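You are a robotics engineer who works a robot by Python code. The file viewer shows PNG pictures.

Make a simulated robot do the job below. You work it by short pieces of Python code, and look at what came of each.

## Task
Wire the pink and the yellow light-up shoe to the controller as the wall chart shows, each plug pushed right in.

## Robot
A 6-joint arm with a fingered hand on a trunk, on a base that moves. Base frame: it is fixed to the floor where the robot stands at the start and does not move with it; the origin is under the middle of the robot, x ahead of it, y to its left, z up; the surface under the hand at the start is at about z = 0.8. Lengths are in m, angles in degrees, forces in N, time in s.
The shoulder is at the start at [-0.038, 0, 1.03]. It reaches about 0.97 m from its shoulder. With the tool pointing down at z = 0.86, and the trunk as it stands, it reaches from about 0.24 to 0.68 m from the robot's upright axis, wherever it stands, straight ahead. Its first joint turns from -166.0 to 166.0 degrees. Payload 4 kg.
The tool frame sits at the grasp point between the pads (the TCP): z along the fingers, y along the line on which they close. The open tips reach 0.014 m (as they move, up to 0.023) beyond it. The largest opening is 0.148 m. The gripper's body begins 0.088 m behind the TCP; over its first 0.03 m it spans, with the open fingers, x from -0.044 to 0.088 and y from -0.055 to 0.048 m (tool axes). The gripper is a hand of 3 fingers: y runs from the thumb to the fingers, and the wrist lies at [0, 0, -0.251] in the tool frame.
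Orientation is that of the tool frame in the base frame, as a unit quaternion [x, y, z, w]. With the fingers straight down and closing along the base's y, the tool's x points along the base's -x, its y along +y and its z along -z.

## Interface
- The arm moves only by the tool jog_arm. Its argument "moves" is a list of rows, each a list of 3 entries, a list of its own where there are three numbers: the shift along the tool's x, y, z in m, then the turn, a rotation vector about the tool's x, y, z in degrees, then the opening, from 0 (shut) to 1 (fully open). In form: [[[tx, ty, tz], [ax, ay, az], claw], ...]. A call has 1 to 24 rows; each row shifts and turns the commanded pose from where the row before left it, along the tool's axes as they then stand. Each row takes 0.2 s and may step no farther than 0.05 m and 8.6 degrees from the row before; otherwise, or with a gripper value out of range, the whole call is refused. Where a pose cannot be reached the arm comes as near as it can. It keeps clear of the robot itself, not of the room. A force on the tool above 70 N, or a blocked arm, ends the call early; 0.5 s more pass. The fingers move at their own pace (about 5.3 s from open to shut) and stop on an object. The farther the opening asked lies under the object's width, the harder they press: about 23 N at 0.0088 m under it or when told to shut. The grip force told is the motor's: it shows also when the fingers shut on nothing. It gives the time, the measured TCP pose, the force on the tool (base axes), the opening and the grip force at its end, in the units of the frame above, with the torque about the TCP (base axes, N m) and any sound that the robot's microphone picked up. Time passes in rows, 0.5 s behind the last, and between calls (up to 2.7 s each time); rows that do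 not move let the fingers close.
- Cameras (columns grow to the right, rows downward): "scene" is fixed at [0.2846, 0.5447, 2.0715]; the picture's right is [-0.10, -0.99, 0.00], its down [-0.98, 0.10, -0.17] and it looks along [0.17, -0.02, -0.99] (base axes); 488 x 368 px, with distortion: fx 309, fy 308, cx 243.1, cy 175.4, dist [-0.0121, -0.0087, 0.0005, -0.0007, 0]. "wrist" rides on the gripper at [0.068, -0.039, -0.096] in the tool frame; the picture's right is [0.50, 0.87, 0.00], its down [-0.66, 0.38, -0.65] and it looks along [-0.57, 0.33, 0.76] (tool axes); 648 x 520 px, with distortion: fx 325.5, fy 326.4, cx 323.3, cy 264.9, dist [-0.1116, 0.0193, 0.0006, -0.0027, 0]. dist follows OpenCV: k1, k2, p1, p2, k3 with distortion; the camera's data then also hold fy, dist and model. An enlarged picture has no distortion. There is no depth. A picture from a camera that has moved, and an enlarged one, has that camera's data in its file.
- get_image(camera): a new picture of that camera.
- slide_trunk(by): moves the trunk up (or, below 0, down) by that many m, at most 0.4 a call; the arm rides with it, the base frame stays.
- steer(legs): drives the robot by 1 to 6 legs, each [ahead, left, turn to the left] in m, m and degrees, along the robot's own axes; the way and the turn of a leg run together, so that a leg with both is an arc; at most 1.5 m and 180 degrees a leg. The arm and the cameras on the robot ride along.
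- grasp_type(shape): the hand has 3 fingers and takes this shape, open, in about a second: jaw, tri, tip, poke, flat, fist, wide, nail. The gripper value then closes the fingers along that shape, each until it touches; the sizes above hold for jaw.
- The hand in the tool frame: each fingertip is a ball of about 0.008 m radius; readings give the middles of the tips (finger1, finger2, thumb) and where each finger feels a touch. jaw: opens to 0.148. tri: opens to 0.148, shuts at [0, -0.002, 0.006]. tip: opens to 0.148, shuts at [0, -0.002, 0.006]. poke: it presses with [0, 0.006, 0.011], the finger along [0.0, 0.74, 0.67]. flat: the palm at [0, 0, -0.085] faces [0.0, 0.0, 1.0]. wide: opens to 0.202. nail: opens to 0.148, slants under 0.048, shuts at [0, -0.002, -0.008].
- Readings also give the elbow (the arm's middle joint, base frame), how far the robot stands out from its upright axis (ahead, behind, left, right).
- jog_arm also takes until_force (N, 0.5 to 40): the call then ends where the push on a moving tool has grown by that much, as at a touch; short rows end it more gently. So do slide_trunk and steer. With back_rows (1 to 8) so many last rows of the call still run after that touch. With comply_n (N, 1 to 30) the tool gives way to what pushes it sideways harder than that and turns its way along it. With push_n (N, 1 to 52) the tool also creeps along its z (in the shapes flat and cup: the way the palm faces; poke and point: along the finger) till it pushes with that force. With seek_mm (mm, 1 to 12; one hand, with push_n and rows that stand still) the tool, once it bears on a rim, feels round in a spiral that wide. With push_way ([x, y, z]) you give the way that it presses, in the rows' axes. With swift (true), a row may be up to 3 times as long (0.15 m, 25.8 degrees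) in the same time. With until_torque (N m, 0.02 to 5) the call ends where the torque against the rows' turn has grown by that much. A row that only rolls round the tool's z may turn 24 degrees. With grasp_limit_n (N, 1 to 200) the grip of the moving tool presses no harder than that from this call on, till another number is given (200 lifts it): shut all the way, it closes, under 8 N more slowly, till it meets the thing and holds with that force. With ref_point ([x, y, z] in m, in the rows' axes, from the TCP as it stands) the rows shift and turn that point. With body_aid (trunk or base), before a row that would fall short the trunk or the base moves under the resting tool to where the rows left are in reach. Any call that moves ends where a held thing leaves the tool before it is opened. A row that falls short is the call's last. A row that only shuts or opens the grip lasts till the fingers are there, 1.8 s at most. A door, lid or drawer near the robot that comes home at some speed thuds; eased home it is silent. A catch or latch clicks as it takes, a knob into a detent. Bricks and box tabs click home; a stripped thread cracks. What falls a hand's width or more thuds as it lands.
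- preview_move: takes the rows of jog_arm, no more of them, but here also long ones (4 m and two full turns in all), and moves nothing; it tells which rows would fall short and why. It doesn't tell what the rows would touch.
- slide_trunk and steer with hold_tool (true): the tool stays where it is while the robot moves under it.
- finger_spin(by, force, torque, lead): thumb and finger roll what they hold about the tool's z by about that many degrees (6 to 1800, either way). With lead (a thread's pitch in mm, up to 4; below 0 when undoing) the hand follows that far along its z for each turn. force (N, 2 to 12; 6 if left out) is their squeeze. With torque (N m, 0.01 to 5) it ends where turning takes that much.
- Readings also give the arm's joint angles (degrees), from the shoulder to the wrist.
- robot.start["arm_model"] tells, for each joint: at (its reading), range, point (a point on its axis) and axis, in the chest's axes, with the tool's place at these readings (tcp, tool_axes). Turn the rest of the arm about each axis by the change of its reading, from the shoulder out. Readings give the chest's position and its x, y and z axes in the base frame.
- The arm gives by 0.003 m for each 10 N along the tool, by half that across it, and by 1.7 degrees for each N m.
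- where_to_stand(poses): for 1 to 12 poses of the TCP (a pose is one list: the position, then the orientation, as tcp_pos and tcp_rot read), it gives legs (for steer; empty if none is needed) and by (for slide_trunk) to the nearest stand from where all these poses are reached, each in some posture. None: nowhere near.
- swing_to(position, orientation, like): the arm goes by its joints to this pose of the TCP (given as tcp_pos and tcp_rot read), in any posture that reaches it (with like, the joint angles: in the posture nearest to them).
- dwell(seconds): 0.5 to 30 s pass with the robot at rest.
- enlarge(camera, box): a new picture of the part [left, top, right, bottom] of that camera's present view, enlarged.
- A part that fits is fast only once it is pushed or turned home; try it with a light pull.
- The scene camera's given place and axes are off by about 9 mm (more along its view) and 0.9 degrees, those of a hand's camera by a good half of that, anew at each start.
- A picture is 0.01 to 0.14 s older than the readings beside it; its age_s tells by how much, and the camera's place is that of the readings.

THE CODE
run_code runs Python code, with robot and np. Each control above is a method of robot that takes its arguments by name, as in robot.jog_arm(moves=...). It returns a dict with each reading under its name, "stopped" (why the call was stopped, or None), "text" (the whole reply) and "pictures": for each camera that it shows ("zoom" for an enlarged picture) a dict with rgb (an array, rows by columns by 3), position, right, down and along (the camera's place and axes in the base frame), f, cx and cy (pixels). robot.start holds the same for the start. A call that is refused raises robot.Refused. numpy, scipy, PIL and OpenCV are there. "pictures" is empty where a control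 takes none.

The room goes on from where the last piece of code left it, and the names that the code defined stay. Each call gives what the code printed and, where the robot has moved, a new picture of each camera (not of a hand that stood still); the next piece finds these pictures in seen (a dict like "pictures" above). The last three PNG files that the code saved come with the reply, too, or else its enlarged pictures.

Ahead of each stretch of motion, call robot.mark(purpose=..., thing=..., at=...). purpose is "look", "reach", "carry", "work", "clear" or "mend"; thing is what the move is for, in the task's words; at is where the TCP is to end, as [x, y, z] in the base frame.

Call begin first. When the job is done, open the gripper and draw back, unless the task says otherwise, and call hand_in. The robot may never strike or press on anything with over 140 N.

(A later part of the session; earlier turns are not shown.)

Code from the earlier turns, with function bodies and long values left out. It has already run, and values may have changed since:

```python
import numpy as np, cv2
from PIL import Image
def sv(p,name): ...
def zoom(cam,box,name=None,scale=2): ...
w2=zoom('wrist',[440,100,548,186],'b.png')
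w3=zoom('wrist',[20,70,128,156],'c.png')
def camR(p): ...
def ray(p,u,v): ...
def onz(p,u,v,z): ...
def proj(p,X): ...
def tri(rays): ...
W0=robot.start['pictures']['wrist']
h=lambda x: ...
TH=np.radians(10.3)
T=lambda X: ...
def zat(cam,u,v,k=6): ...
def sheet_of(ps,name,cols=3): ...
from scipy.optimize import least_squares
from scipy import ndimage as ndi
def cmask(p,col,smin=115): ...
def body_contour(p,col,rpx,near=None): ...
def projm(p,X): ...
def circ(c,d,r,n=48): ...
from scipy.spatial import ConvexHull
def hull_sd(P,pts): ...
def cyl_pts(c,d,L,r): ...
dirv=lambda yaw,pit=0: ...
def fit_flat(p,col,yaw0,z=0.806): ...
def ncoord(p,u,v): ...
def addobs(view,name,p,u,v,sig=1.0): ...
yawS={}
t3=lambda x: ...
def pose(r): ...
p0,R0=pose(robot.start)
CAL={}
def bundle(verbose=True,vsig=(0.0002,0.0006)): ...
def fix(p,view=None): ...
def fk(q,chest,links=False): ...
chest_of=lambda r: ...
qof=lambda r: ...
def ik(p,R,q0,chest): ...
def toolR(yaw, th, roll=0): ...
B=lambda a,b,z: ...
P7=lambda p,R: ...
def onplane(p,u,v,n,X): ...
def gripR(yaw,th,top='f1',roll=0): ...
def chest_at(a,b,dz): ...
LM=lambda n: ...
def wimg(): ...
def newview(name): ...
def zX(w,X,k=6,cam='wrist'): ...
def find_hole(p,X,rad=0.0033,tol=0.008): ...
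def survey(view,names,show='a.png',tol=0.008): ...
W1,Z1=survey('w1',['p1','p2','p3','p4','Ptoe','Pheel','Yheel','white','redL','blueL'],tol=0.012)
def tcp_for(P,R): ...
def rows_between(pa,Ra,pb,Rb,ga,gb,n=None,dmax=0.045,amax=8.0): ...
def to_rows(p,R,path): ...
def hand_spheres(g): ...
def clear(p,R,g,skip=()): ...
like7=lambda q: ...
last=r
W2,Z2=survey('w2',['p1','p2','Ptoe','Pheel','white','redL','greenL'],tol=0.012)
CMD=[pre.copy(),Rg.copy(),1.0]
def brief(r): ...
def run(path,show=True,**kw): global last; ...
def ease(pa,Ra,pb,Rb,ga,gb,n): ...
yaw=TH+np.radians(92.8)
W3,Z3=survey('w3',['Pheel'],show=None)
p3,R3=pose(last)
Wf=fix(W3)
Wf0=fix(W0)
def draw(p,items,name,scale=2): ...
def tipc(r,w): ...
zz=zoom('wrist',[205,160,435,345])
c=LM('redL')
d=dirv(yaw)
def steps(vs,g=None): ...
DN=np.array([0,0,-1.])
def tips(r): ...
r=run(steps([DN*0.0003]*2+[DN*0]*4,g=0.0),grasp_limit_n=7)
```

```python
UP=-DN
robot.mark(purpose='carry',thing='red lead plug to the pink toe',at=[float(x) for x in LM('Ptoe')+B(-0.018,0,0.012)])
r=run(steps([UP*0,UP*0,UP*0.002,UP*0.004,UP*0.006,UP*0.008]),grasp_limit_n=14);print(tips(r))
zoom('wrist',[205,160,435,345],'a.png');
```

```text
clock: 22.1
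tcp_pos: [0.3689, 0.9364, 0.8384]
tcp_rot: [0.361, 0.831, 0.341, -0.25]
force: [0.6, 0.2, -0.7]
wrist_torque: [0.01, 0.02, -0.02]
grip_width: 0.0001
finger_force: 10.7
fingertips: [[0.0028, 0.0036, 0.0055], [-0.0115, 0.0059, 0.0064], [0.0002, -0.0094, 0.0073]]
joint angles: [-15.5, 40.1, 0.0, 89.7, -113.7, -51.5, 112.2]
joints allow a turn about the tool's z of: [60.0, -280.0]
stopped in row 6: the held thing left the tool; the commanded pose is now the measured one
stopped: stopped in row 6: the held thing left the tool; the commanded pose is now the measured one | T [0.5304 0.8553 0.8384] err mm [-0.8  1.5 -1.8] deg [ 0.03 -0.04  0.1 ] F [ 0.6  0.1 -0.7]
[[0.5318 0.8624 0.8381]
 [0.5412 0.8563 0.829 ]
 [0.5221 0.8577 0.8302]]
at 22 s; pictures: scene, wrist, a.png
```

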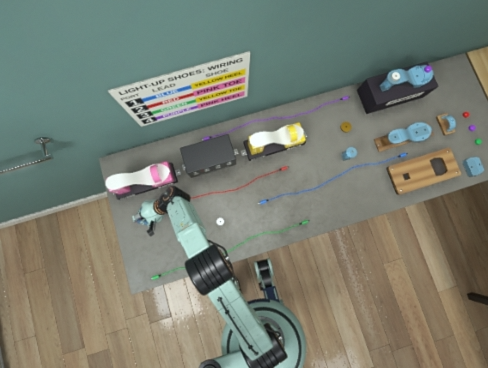

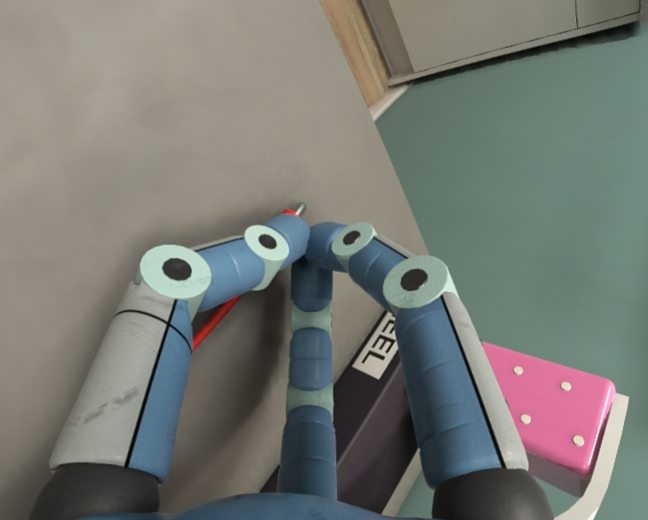

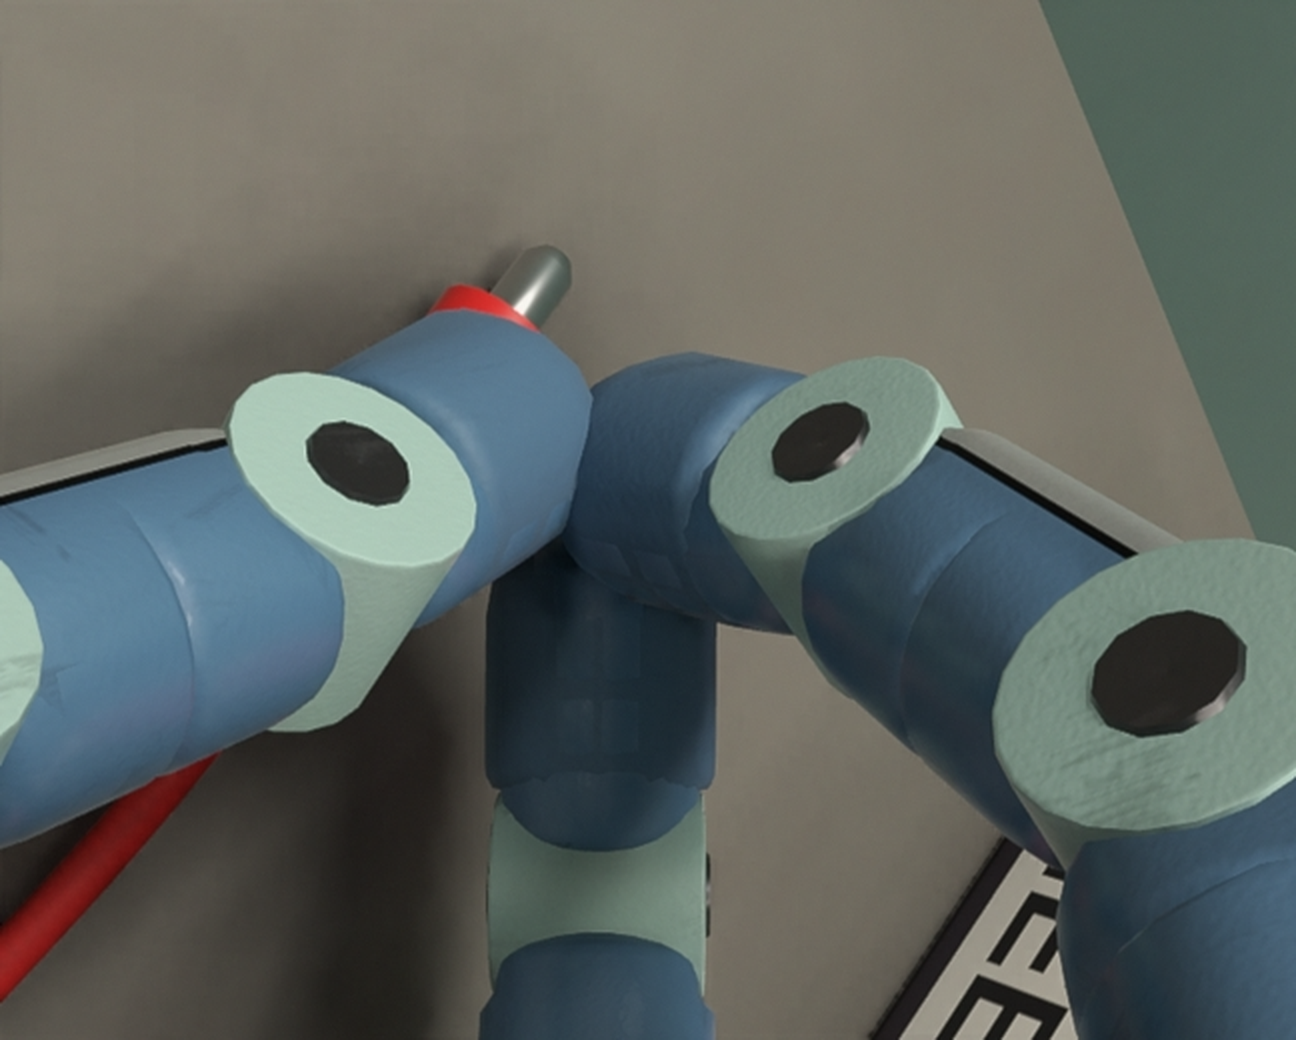

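```python
ZT_PRIOR=[0.8003,0.0003];bundle(False)
w=wimg();zz=zoom('wrist',[205,160,435,345])
c=LM('redL');d=dirv(yaw);print(T(c))
def plugdraw(c,d,col=(0,255,0)): return [(circ(c+d*0.013,d,0.006),col),(circ(c-d*0.013,d,0.006),col),(circ(c+d*0.0195,d,0.00275),col),(c+d*0.022,col)]
draw(zz,tipc(last,w)+plugdraw(c,d),'a.png')
zs=zoom('scene',[115,195,175,240]);draw(zs,plugdraw(c,d),'b.png')
```

```text
rms 0.35 bad []
S [-0.0029  0.0003 -0.0087  0.0065  0.0185  0.0088] W [ 0.0054 -0.0019 -0.0036 -0.0053 -0.0021 -0.0091] +- [0.0007 0.0008 0.0008 0.0015 0.001  0.001 ] zt 0.8003 0.0003
[0.532  0.8624 0.8063]
at 22 s; pictures: a.png, b.png
```

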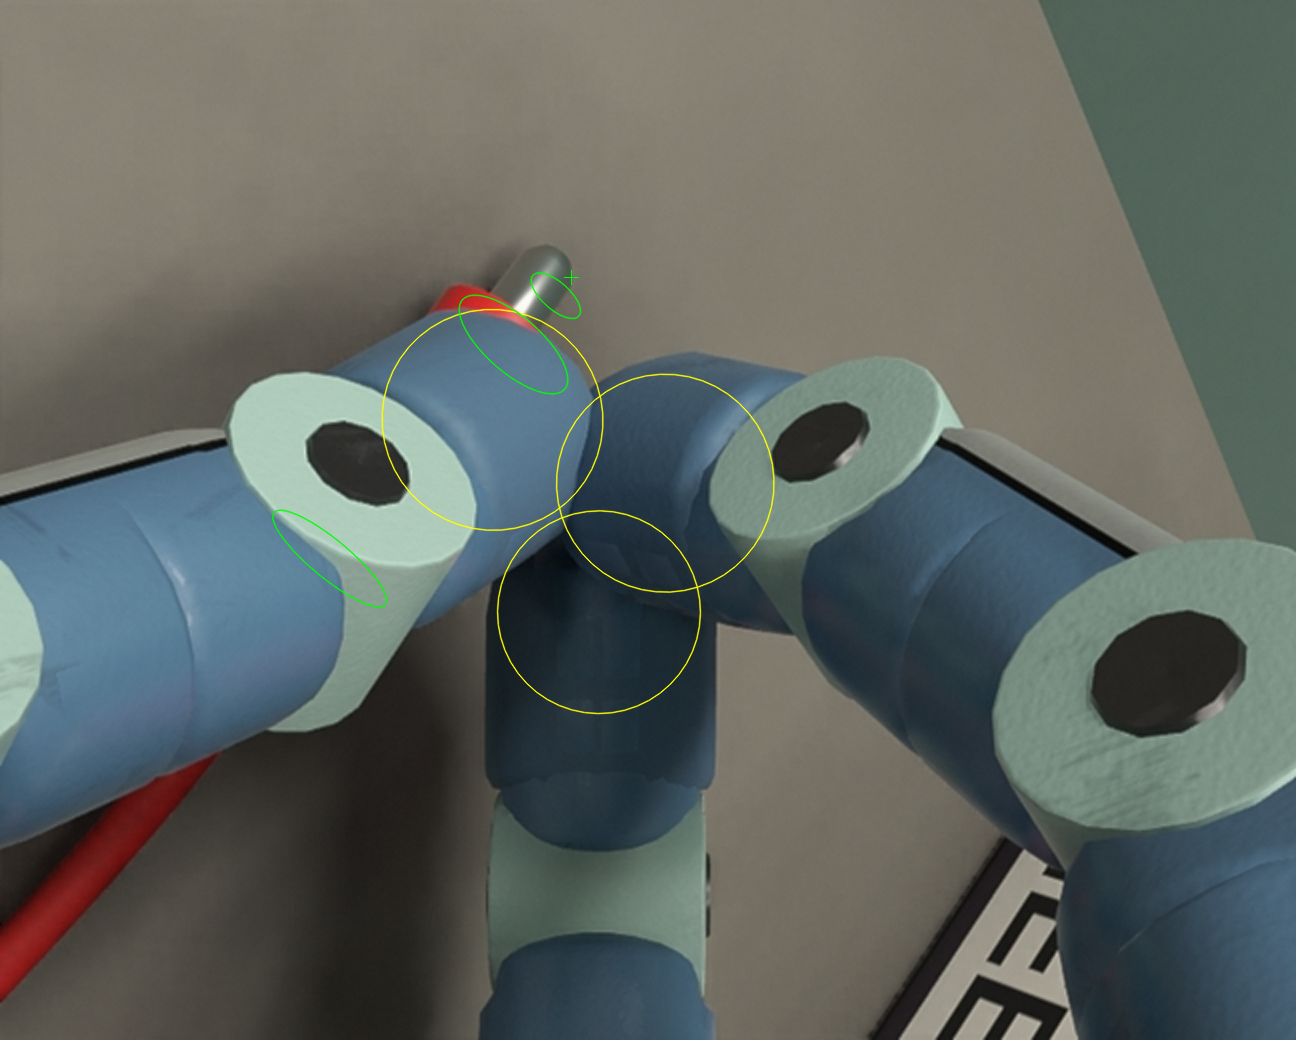

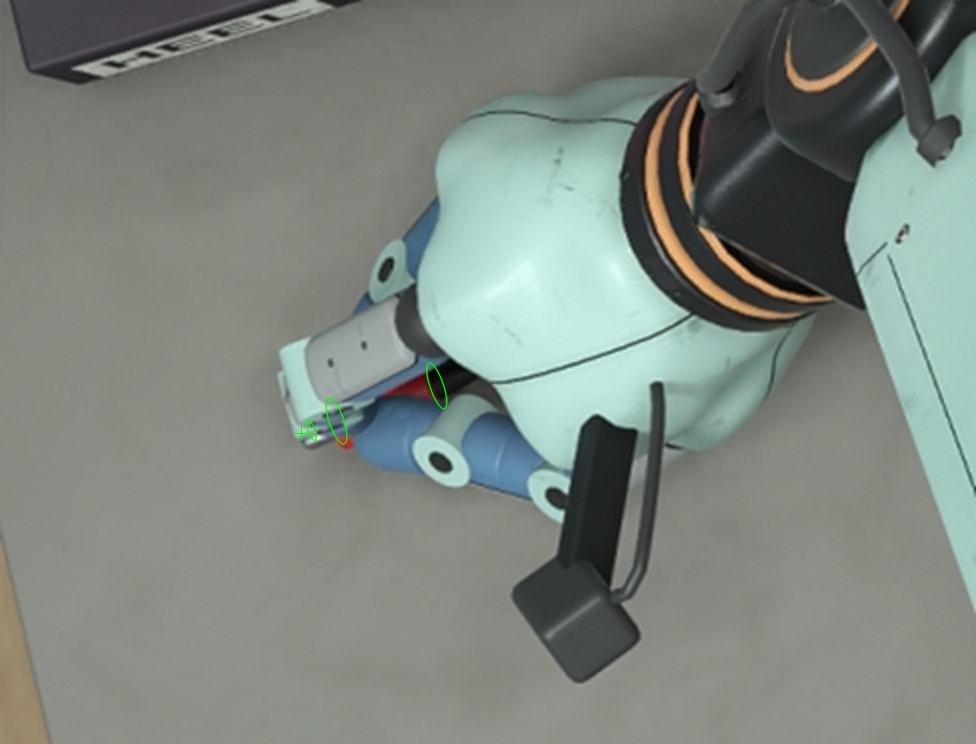

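```python
PINCH=np.array([-0.0072*np.cos(np.radians(30)),-0.0036,0.0063])
yaw=TH+np.radians(98);Rg=gripR(yaw,60,roll=3.5)
Pp=B(0.5312,0.8624,0.8088)-dirv(yaw)*0.006
robot.mark(purpose='mend',thing='red lead plug, gripped anew',at=[float(x) for x in tcp_for(Pp,Rg)])
path=ease(CMD[0],CMD[1],tcp_for(Pp+[0,0,0.006],Rg),Rg,0.18,0.18,7)
r=run(path);print(tips(r))
def body_pts(p,col,c,d):
    # contour points of the coloured body near the predicted place
    pf=fix(p);s=p['f']/((c-pf['position'])@pf['along'])
    q=dict(p)
    if col=='blue':
        hsv=cv2.cvtColor(p['rgb'],cv2.COLOR_RGB2HSV);i2=p['rgb'].copy();i2[(hsv[...,1]<160)]=0;q['rgb']=i2
    return body_contour(q,col,s*0.006,projm(pf,c)),s
def fit_on_table(p,col,c,yaw0):
    pf=fix(p);z=CAL['zt']+0.006;pts,s=body_pts(p,col,c,dirv(yaw0))
    c0=onz(pf,*pts.mean(0),z)
    def f(x):
        e=hull_sd(projm(pf,cyl_pts(np.array([x[0],x[1],z]),dirv(x[2]),0.0258,0.006)),pts)+0.5
        return np.where(e<0,e*0.5,e)
    S=least_squares(f,[c0[0],c0[1],yaw0],loss='soft_l1',f_scale=1,x_scale=[1e-3,1e-3,.05])
    S=least_squares(f,S.x,loss='cauchy',f_scale=1,x_scale=[1e-3,1e-3,.05])
    return np.array([S.x[0],S.x[1],z]),S.x[2],np.median(np.abs(S.fun))
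zz=zoom('wrist',[235,180,375,292])
c,yaw,e=fit_on_table(zz,'red',c,yaw);print(T(c),np.degrees(yaw-TH),e)
draw(zz,tipc(last,zz)+plugdraw(c,dirv(yaw)),'a.png')
```

```text
clock: 23.9
tcp_pos: [0.3723, 0.9353, 0.8238]
tcp_rot: [0.322, 0.803, 0.372, -0.335]
force: [0.0, -0.4, 0.2]
wrist_torque: [-0.01, 0.01, -0.05]
grip_width: 0.0273
finger_force: 0.1
fingertips: [[0.0189, 0.0108, 0.0064], [-0.0198, 0.0096, 0.0062], [-0.0003, -0.0212, 0.0065]]
joint angles: [-12.3, 48.5, 0.0, 81.5, -110.9, -64.8, 108.5]
joints allow a turn about the tool's z of: [60.0, -280.0]
stopped: None | T [0.5335 0.8537 0.8238] err mm [ 0.7 -1.  -0.4] deg [ 0.1  -0.13 -0.07] F [-0.1 -0.4  0.2]
[[0.5321 0.87   0.8394]
 [0.5509 0.8553 0.809 ]
 [0.5148 0.8513 0.8122]]
[0.5302 0.8616 0.8063] 97.05666824285203 0.280749497991966
at 24 s; pictures: scene, wrist, a.png
```

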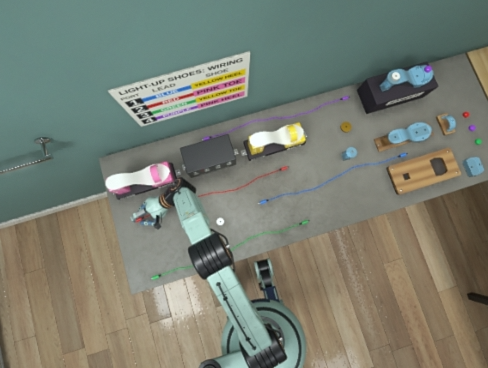

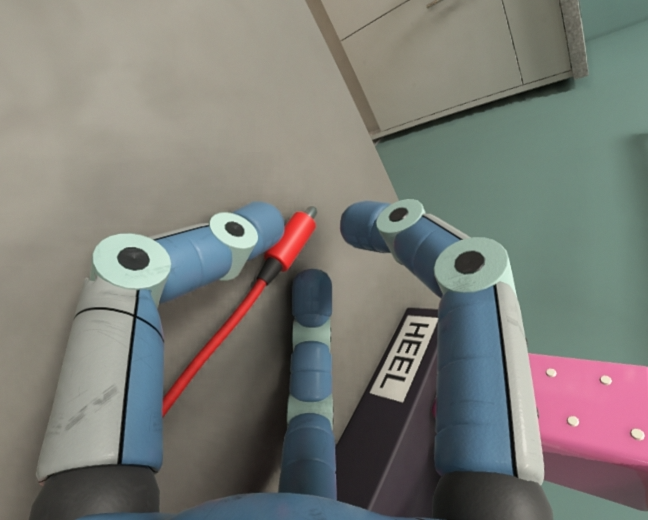

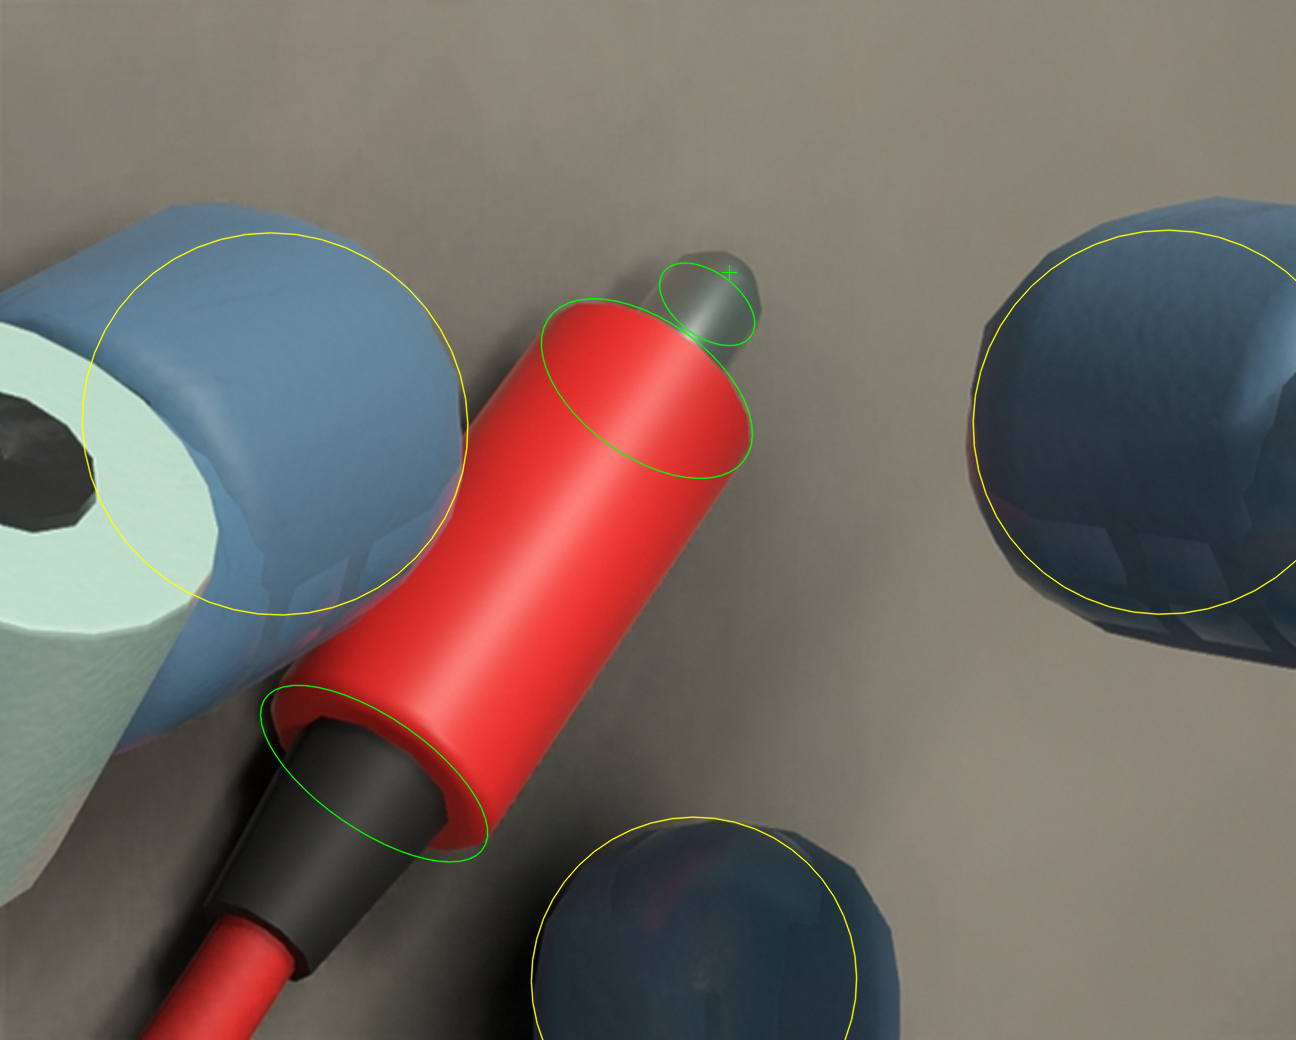

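```python
r=run(steps([B(-0.001,0,-0.001),B(-0.0007,0,-0.0015),DN*0.0015,DN*0.001,DN*0,DN*0],g=0.12));print(tips(r))
def touches(r):
    p,R=pose(r)
    return [None if t is None else T(p+R@np.array(t).reshape(-1,3)[0]).round(4) for t in (r.get('touch') or [])]
print(touches(r))
```

```text
clock: 25.5
tcp_pos: [0.3691, 0.9343, 0.8211]
tcp_rot: [0.321, 0.804, 0.372, -0.335]
force: [0.3, -0.6, 2.1]
mean force: [-0.23, -0.37, 2.5]
wrist_torque: [-0.03, 0.01, 0.0]
grip_width: 0.017
finger_force: 1.1
fingertips: [[0.0101, 0.0046, 0.0028], [-0.0096, 0.0056, 0.0036], [0.0005, -0.0136, 0.0049]]
touch: [-, [-0.0094, -0.0014, 0.0058], [-0.0053, -0.0105, 0.0059]]
joint angles: [-12.3, 48.7, 0.0, 82.1, -110.5, -64.6, 107.7]
joints allow a turn about the tool's z of: [60.0, -280.0]
stopped: None | T [0.5302 0.8532 0.8211] err mm [-1.  -1.5  1.9] deg [ 0.1  -0.21  0.06] F [ 0.2 -0.6  2.1]
[[0.5285 0.861  0.8293]
 [0.5393 0.8549 0.814 ]
 [0.5177 0.8526 0.8138]]
[None, array([0.533 , 0.8543, 0.8104]), array([0.5232, 0.8524, 0.81  ])]
at 25 s; pictures: scene, wrist
```

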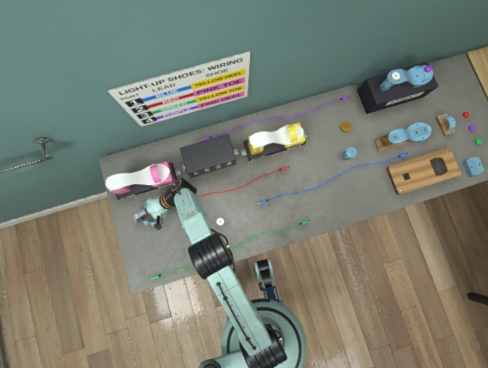

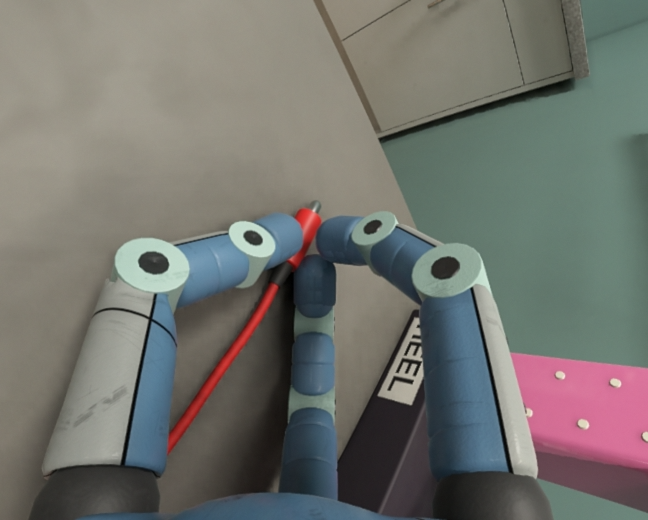

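```python
r=robot.get_image(camera='wrist');print(r['text']);print(r.keys())
zz=zoom('wrist',[235,180,375,292]);draw(zz,tipc(last,zz)+plugdraw(c,dirv(yaw)),'a.png')
```

```text
taken
dict_keys(['stopped', 'text', 'taken', 'pictures'])
at 25 s; pictures: a.png
```

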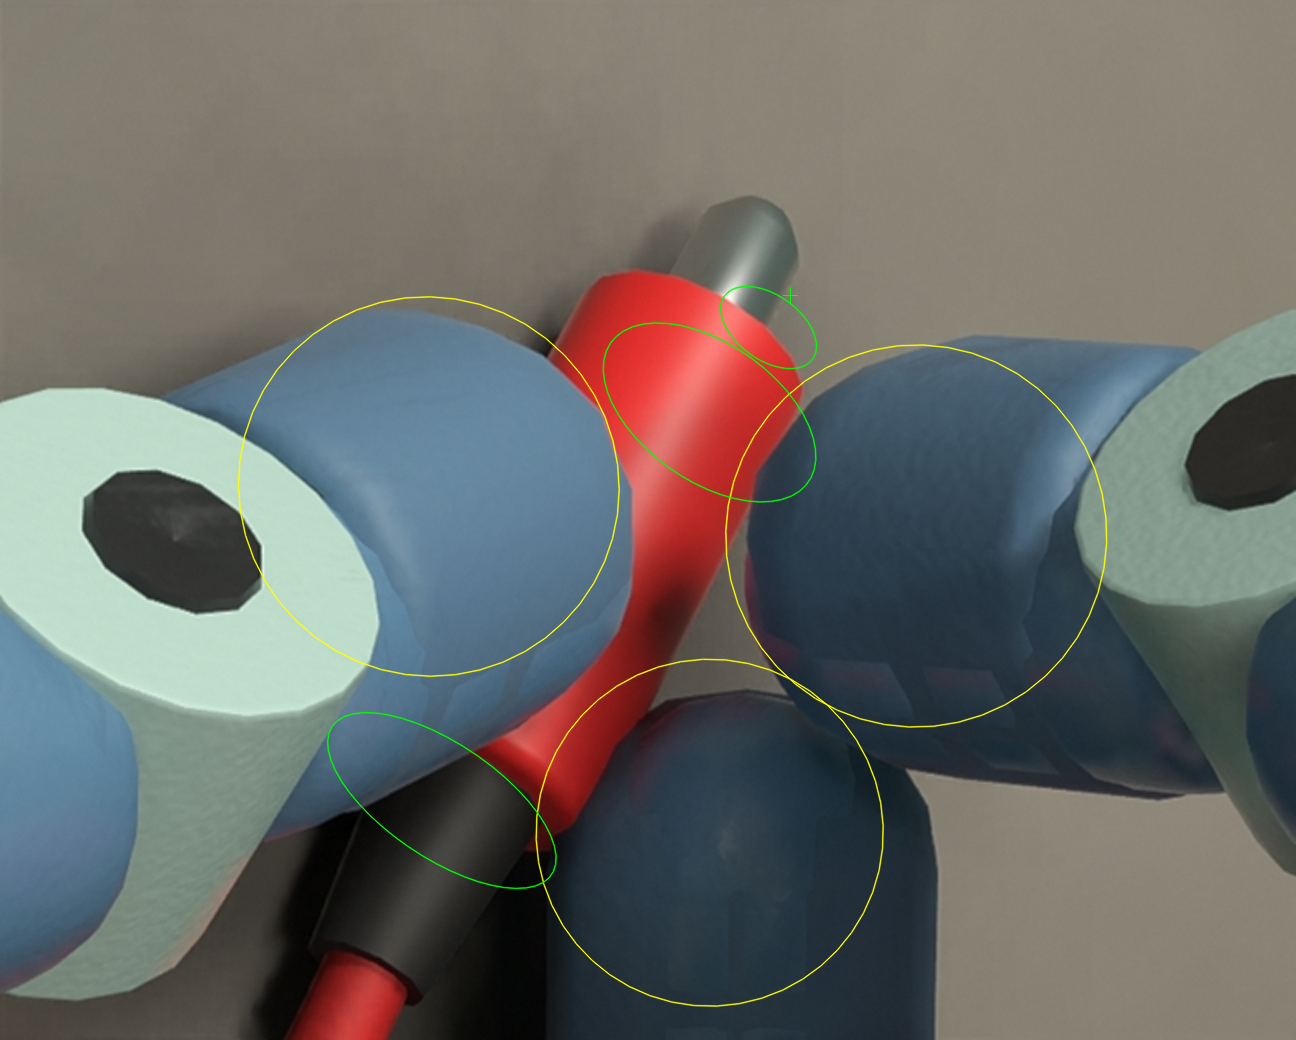

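```python
c,yaw,e=fit_on_table(zz,'red',c,yaw);print(T(c),np.degrees(yaw-TH),e)
r=run(steps([B(0,0,0.001),B(0,0.0015,0),B(0,0.001,-0.001),DN*0.0015,DN*0.0015,DN*0.0005,DN*0,DN*0],g=0.17));print(tips(r),touches(r))
zz=zoom('wrist',[235,180,375,292]);c,yaw,e=fit_on_table(zz,'red',c,yaw);print(T(c),np.degrees(yaw-TH),e)
draw(zz,tipc(last,zz)+plugdraw(c,dirv(yaw)),'a.png')
```

```text
[0.5293 0.8634 0.8063] 107.12083251484718 0.6191674738651614
clock: 27.6
tcp_pos: [0.3692, 0.9374, 0.8187]
tcp_rot: [0.32, 0.805, 0.373, -0.333]
force: [-3.3, -1.0, 11.4]
mean force: [-3.28, -1.27, 11.22]
wrist_torque: [-0.04, -0.17, -0.01]
grip_width: 0.024
finger_force: 0.2
fingertips: [[0.0178, 0.0098, 0.0062], [-0.0145, 0.0112, 0.0058], [-0.0004, -0.0197, 0.0055]]
touch: [-, [-0.0367, 0.0143, -0.005], [-0.0051, -0.0219, 0.0155]]
joint angles: [-12.6, 48.8, 0.0, 81.9, -110.4, -64.2, 107.5]
joints allow a turn about the tool's z of: [60.0, -280.0]
stopped: None | T [0.5309 0.8563 0.8187] err mm [-0.3 -0.9  3. ] deg [ 0.11 -0.52  0.06] F [-3.4 -0.4 11.4]
[[0.529  0.8717 0.8332]
 [0.5469 0.8601 0.8089]
 [0.5136 0.8535 0.808 ]] [None, array([0.5626, 0.8439, 0.7983]), array([0.5127, 0.8595, 0.7985])]
[0.5312 0.8622 0.8063] 101.19853483212273 0.33364229328594774
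at 28 s; pictures: scene, wrist, a.png
```

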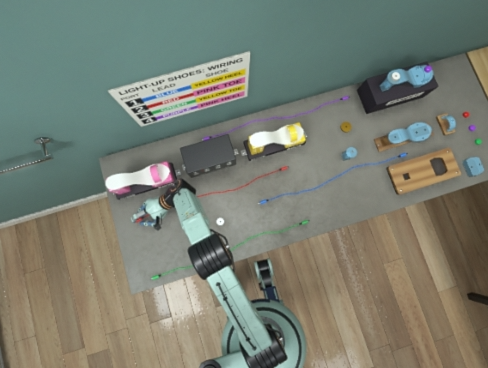

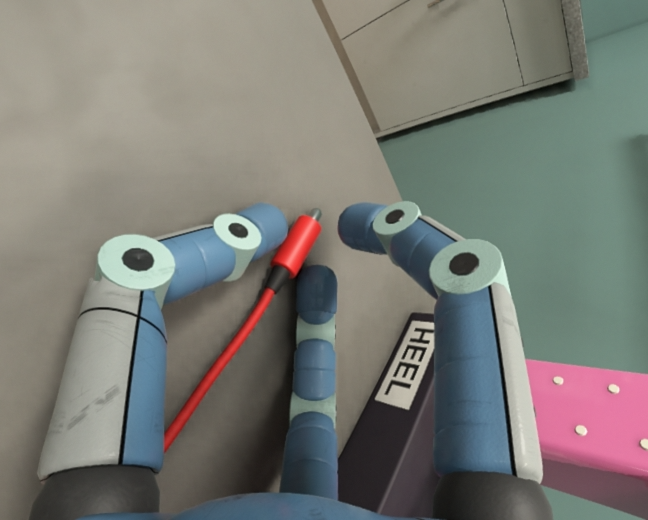

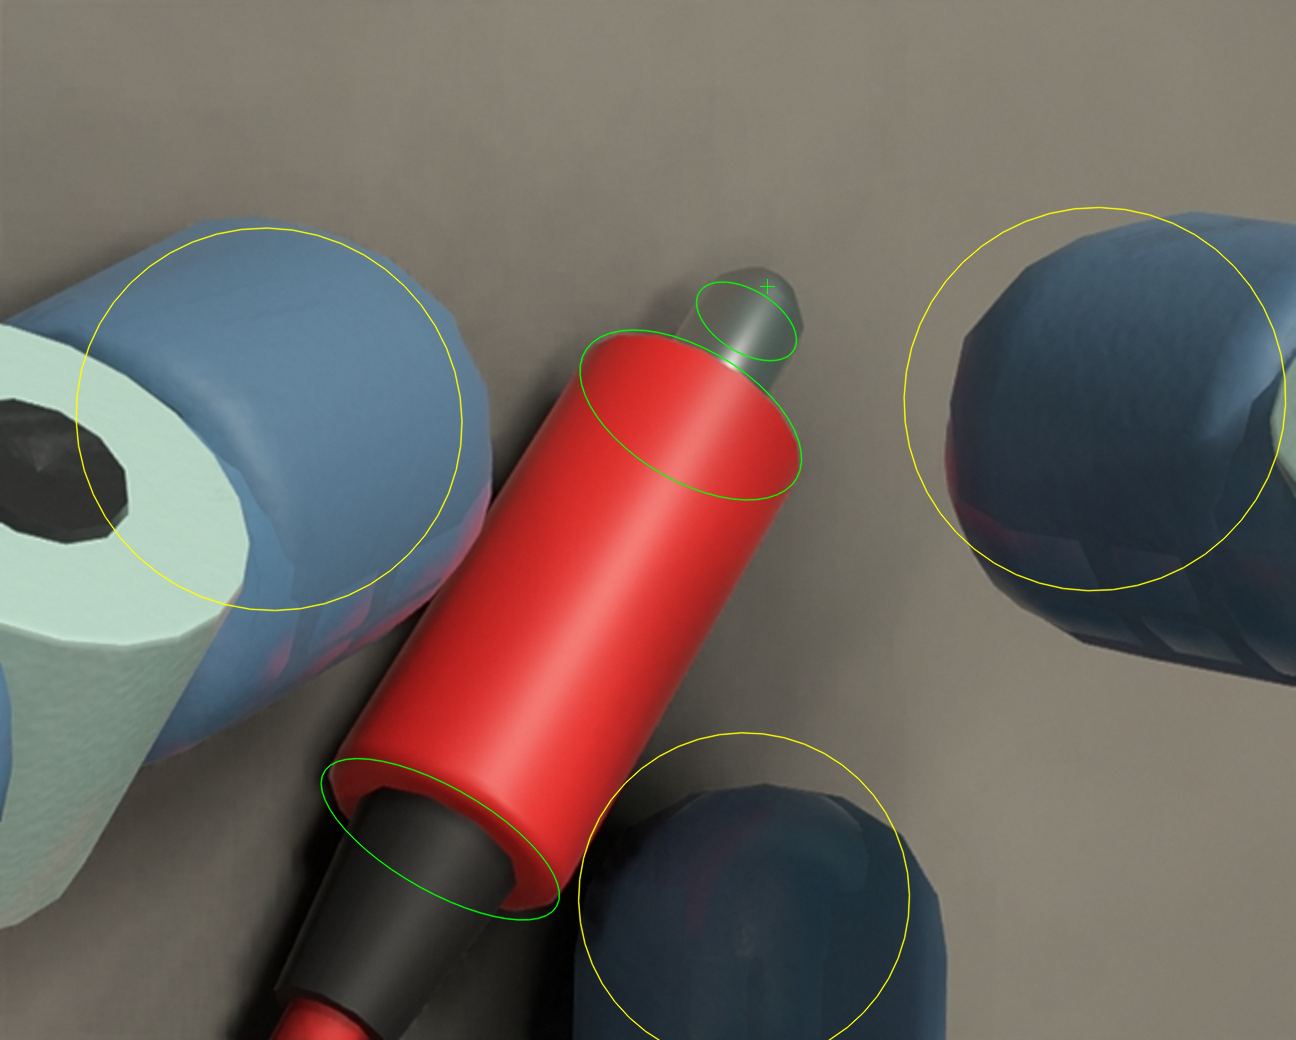

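```python
r=run(steps([DN*0]*3,g=0.0),grasp_limit_n=5);print(tips(r),touches(r))
zz=zoom('wrist',[235,180,375,292])
draw(zz,tipc(last,zz)+plugdraw(c,dirv(yaw)),'a.png')
```

```text
clock: 29.1
tcp_pos: [0.3695, 0.937, 0.815]
tcp_rot: [0.321, 0.804, 0.373, -0.334]
force: [1.3, 0.1, 3.8]
mean force: [0.1, -0.51, 5.25]
wrist_torque: [0.03, -0.01, -0.03]
grip_width: 0.0055
finger_force: 4.5
fingertips: [[0.0046, 0.0026, 0.0039], [-0.0077, 0.0091, 0.0058], [0.0, -0.0116, 0.0065]]
touch: [[-0.0006, 0.0016, 0.0065], [-0.0064, 0.0023, 0.0068], [-0.0035, -0.0067, 0.0072]]
joint angles: [-12.6, 49.2, 0.0, 81.6, -110.3, -64.3, 107.6]
joints allow a turn about the tool's z of: [60.0, -280.0]
stopped: None | T [0.5311 0.8558 0.815 ] err mm [-0.1 -1.4 -0.7] deg [ 0.15 -0.34 -0.02] F [ 1.3 -0.1  3.8]
[[0.5303 0.8618 0.8176]
 [0.5419 0.8614 0.8096]
 [0.5203 0.8571 0.8073]] [array([0.5318, 0.8618, 0.8119]), array([0.5353, 0.8602, 0.8075]), array([0.5262, 0.8582, 0.8061])]
at 29 s; pictures: scene, wrist, a.png
```

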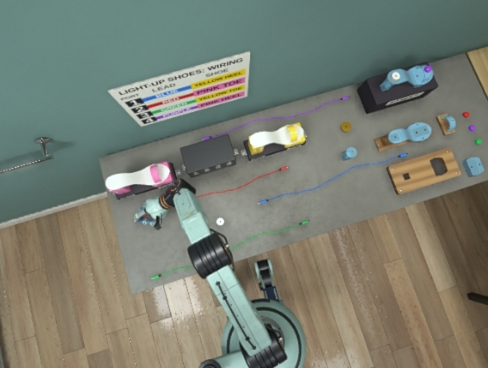

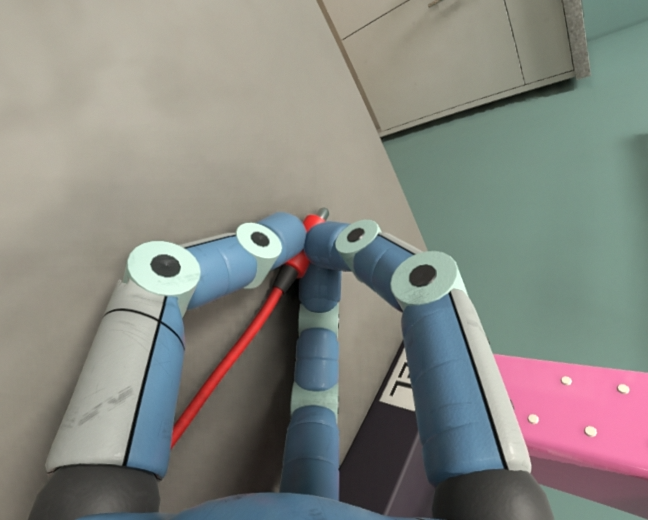

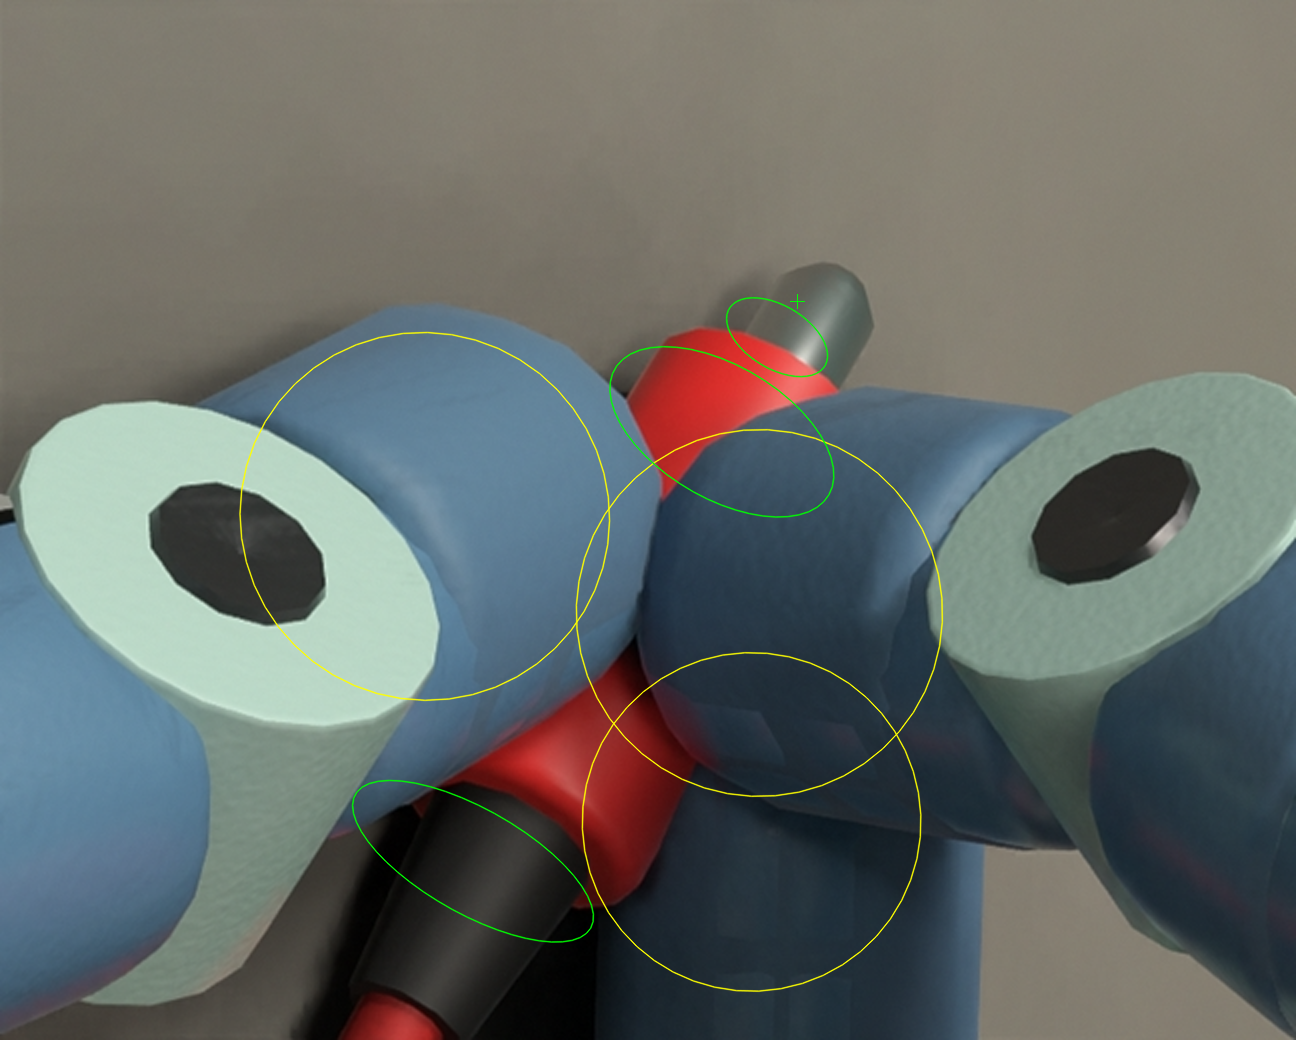

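```python
robot.mark(purpose='carry',thing='red lead plug to the pink toe',at=[float(x) for x in LM('Ptoe')+B(-0.018,0,0.01)])
r=run(steps([UP*0.002,UP*0.004,UP*0.006,UP*0.008,UP*0.008,UP*0.008]));print(tips(r),touches(r))
zz=zoom('wrist',[235,180,375,292],'a.png')
```

```text
clock: 30.8
tcp_pos: [0.3704, 0.9385, 0.8501]
tcp_rot: [0.321, 0.804, 0.372, -0.334]
force: [-0.6, -0.2, -0.6]
wrist_torque: [0.01, -0.03, 0.03]
grip_width: 0.0051
finger_force: 2.9
fingertips: [[0.0038, 0.0021, 0.0042], [-0.0084, 0.0081, 0.0056], [0.0, -0.0116, 0.0065]]
touch: [-, [-0.0083, 0.0029, 0.0073], [-0.004, -0.0086, 0.0067]]
joint angles: [-12.8, 45.3, 0.0, 82.8, -111.5, -65.2, 110.6]
joints allow a turn about the tool's z of: [60.0, -280.0]
stopped: None | T [0.5322 0.8571 0.8501] err mm [ 1.1 -0.1 -1.6] deg [ 0.06 -0.31  0.01] F [-0.6 -0.1 -0.6]
[[0.5314 0.8629 0.8518]
 [0.5426 0.8619 0.8439]
 [0.5215 0.8584 0.8424]] [None, array([0.5379, 0.8614, 0.8411]), array([0.526 , 0.8582, 0.8403])]
at 31 s; pictures: scene, wrist, a.png
```

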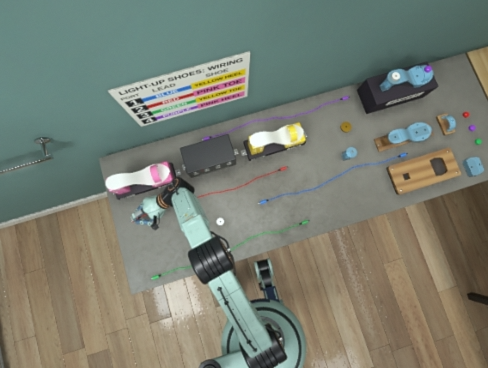

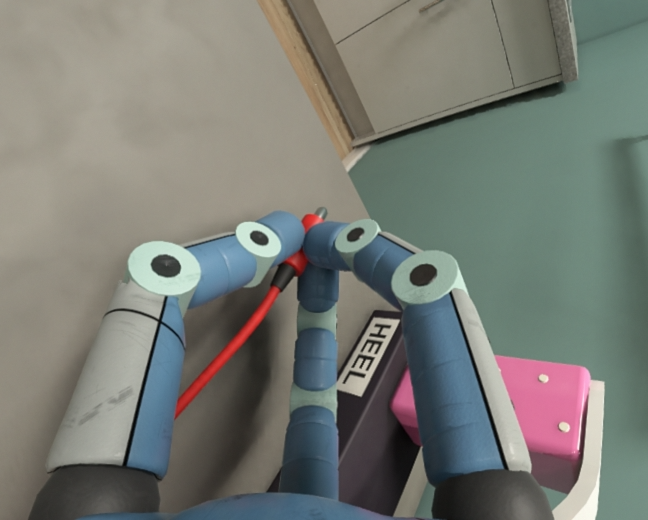

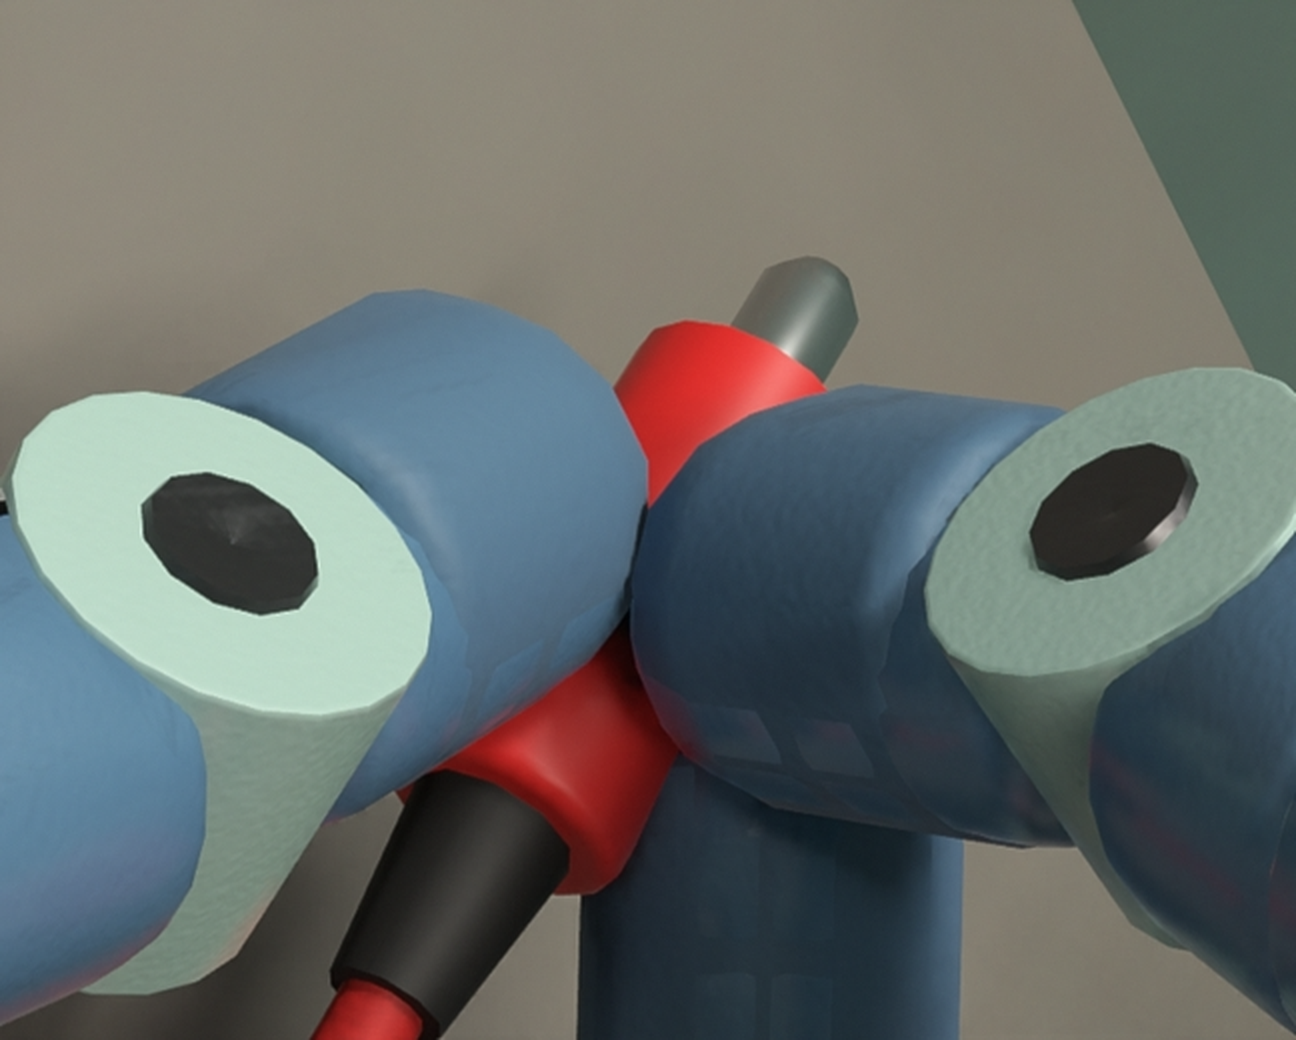

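```python
PM=dict(L=0.026,r=0.006,pl=0.010,pr=0.00275,rl=0.010,r1=0.004,r2=0.0025,fil=0.001)
def plug_parts(c,d,M=PM):
    f=c+d*M['L']/2;b=c-d*M['L']/2
    body=np.vstack([circ(f,d,M['r']),circ(b+d*M['fil'],d,M['r']),circ(b+d*M['fil']*0.3,d,M['r']-M['fil']*0.3),circ(b,d,M['r']-M['fil'])])
    e=f+d*(M['pl']-M['pr'])
    pin=np.vstack([circ(f,d,M['pr'],24)]+[circ(e+d*M['pr']*np.sin(t),d,M['pr']*np.cos(t),24) for t in (0,.4,.8,1.2,1.55)])
    rel=np.vstack([circ(b,d,M['r1'],24),circ(b-d*M['rl'],d,M['r2'],24)])
    return [body,pin,rel]
def hull_samples(P,step=3):
    H=ConvexHull(P);V=P[H.vertices];V=np.vstack([V,V[:1]]);seg=np.diff(V,axis=0);l=np.linalg.norm(seg,axis=1);cs=np.r_[0,np.cumsum(l)]
    s=np.arange(0,cs[-1],step);i=np.minimum(np.searchsorted(cs,s,side='right')-1,len(l)-1)
    t=seg[i]/l[i,None];return V[i]+t*(s-cs[i])[:,None],np.stack([t[:,1],-t[:,0]],1)
def finger_mask(p):
    hsv=cv2.cvtColor(cv2.GaussianBlur(p['rgb'],(0,0),1.0),cv2.COLOR_RGB2HSV).astype(int);H,S,V=hsv[...,0],hsv[...,1],hsv[...,2]
    m=((H>=96)&(H<=116)&(S>55)&(S<152)&(V>18))|((H>=55)&(H<=90)&(S>18)&(S<90)&(V>150))
    m=cv2.morphologyEx(m.astype(np.uint8),cv2.MORPH_OPEN,np.ones((15,15),np.uint8))
    return cv2.dilate(m,np.ones((9,9),np.uint8))
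def edge_obs(p,pf,c,d,rng,M=PM,fm=None):
    im=cv2.GaussianBlur(p['rgb'].astype(np.float32),(0,0),0.8);Ps=[projm(pf,X) for X in plug_parts(c,d,M)];out=[]
    ts=np.arange(-rng,rng+0.01,0.25);Hh,Ww=im.shape[:2]
    for k,P in enumerate(Ps):
        s,n=hull_samples(P);ok=(s[:,0]>2)&(s[:,0]<Ww-3)&(s[:,1]>2)&(s[:,1]<Hh-3)
        if k>0: ok&=hull_sd(Ps[0],s)>3
        else:
            near=2 if (c-pf['position'])@d>0 else 1; ok&=hull_sd(Ps[near],s)>3
        if k==2:
            ax=projm(pf,c-d*0.02)-projm(pf,c);ax/=np.linalg.norm(ax);ok&=(n@ax<0.6)
        s,n=s[ok],n[ok]
        if len(s)==0: out.append(np.zeros((0,2)));continue
        xy=s[:,None]+ts[None,:,None]*n[:,None]
        pr=np.stack([ndi.map_coordinates(im[...,ch],[xy[...,1],xy[...,0]],order=3,prefilter=False,mode='nearest') for ch in range(3)],-1)
        g=np.linalg.norm(np.gradient(pr,0.25,axis=1),axis=2);j=(g*np.exp(-0.5*(ts/rng/1.2)**2)).argmax(1);i=np.arange(len(s))
        e=xy[i,j];good=(g[i,j]>3)&(j>0)&(j<len(ts)-1)
        if fm is not None: good&=fm[np.clip(e[:,1].round().astype(int),0,Hh-1),np.clip(e[:,0].round().astype(int),0,Ww-1)]==0
        out.append(e[good])
    return out
def edge_res(pf,c,d,E,M=PM): return np.concatenate([hull_sd(projm(pf,X),e) for X,e in zip(plug_parts(c,d,M),E) if len(e)])
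def draw_fit(p,c,d,name=None,E=None,extra=(),scale=2,pf=None):
    im=cv2.resize(p['rgb'],None,fx=scale,fy=scale,interpolation=cv2.INTER_CUBIC);pf=pf or fix(p);sc=lambda uv:(uv+0.5)*scale-0.5
    for X in plug_parts(c,d):
        P=sc(projm(pf,X));cv2.polylines(im,[np.round(P[ConvexHull(P).vertices]*16).astype(np.int32)],True,(255,255,0),1,cv2.LINE_AA,4)
    for e in (E or []):
        for q in sc(e): cv2.circle(im,tuple(int(round(x)) for x in q),1,(255,255,255),-1)
    for X,col in extra:
        uv=sc(projm(pf,X))
        if uv.ndim==1: cv2.drawMarker(im,tuple(int(round(x)) for x in uv),col,0,15,1)
        else: cv2.polylines(im,[np.round(uv*16).astype(np.int32)],True,col,1,cv2.LINE_AA,4)
    if name: Image.fromarray(im).save(name)
    return im
keys=['L','r','pl','pr','rl','r1','r2'];ims=[]
for p,n in [(w2,'greenR'),(w3,'blueR'),(Z1['blueL'],'blueL'),(Z2['redL'],'redL')]:
    pf=fix(p);c_,y_,_=fit_on_table(p,n[:-1],LM(n),yawS[n]);x=np.r_[c_[:2],y_,[PM[k] for k in keys]]
    un=lambda x:(np.array([x[0],x[1],0.8063]),dirv(x[2]),dict(PM,**dict(zip(keys,x[3:]))))
    for rng in (5,3,2):
        a_,b_,M=un(x);E=edge_obs(p,pf,a_,b_,rng,M)
        x=least_squares(lambda x:np.r_[edge_res(pf,*un(x)[:2],E,un(x)[2]),(x[7]-0.01)/0.001],x,loss='cauchy',f_scale=0.5,x_scale=1e-3).x
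    print(n,dict(zip(keys,(x[3:]*1000).round(2))))
    ims.append({'rgb':draw_fit(p,*un(x)[:2],E=None,scale=1)})
sheet_of(ims,'a.png',2)
zs=zoom('scene',[115,195,175,240],'b.png')
```

```text
greenR {'L': np.float64(26.18), 'r': np.float64(5.9), 'pl': np.float64(9.58), 'pr': np.float64(2.76), 'rl': np.float64(9.87), 'r1': np.float64(3.93), 'r2': np.float64(2.75)}
blueR {'L': np.float64(26.01), 'r': np.float64(6.03), 'pl': np.float64(9.67), 'pr': np.float64(2.66), 'rl': np.float64(10.13), 'r1': np.float64(3.99), 'r2': np.float64(2.76)}
blueL {'L': np.float64(26.05), 'r': np.float64(6.01), 'pl': np.float64(9.66), 'pr': np.float64(2.73), 'rl': np.float64(10.04), 'r1': np.float64(3.91), 'r2': np.float64(2.73)}
redL {'L': np.float64(26.05), 'r': np.float64(5.96), 'pl': np.float64(9.56), 'pr': np.float64(2.75), 'rl': np.float64(9.91), 'r1': np.float64(3.98), 'r2': np.float64(2.74)}
at 31 s; pictures: a.png, b.png
```

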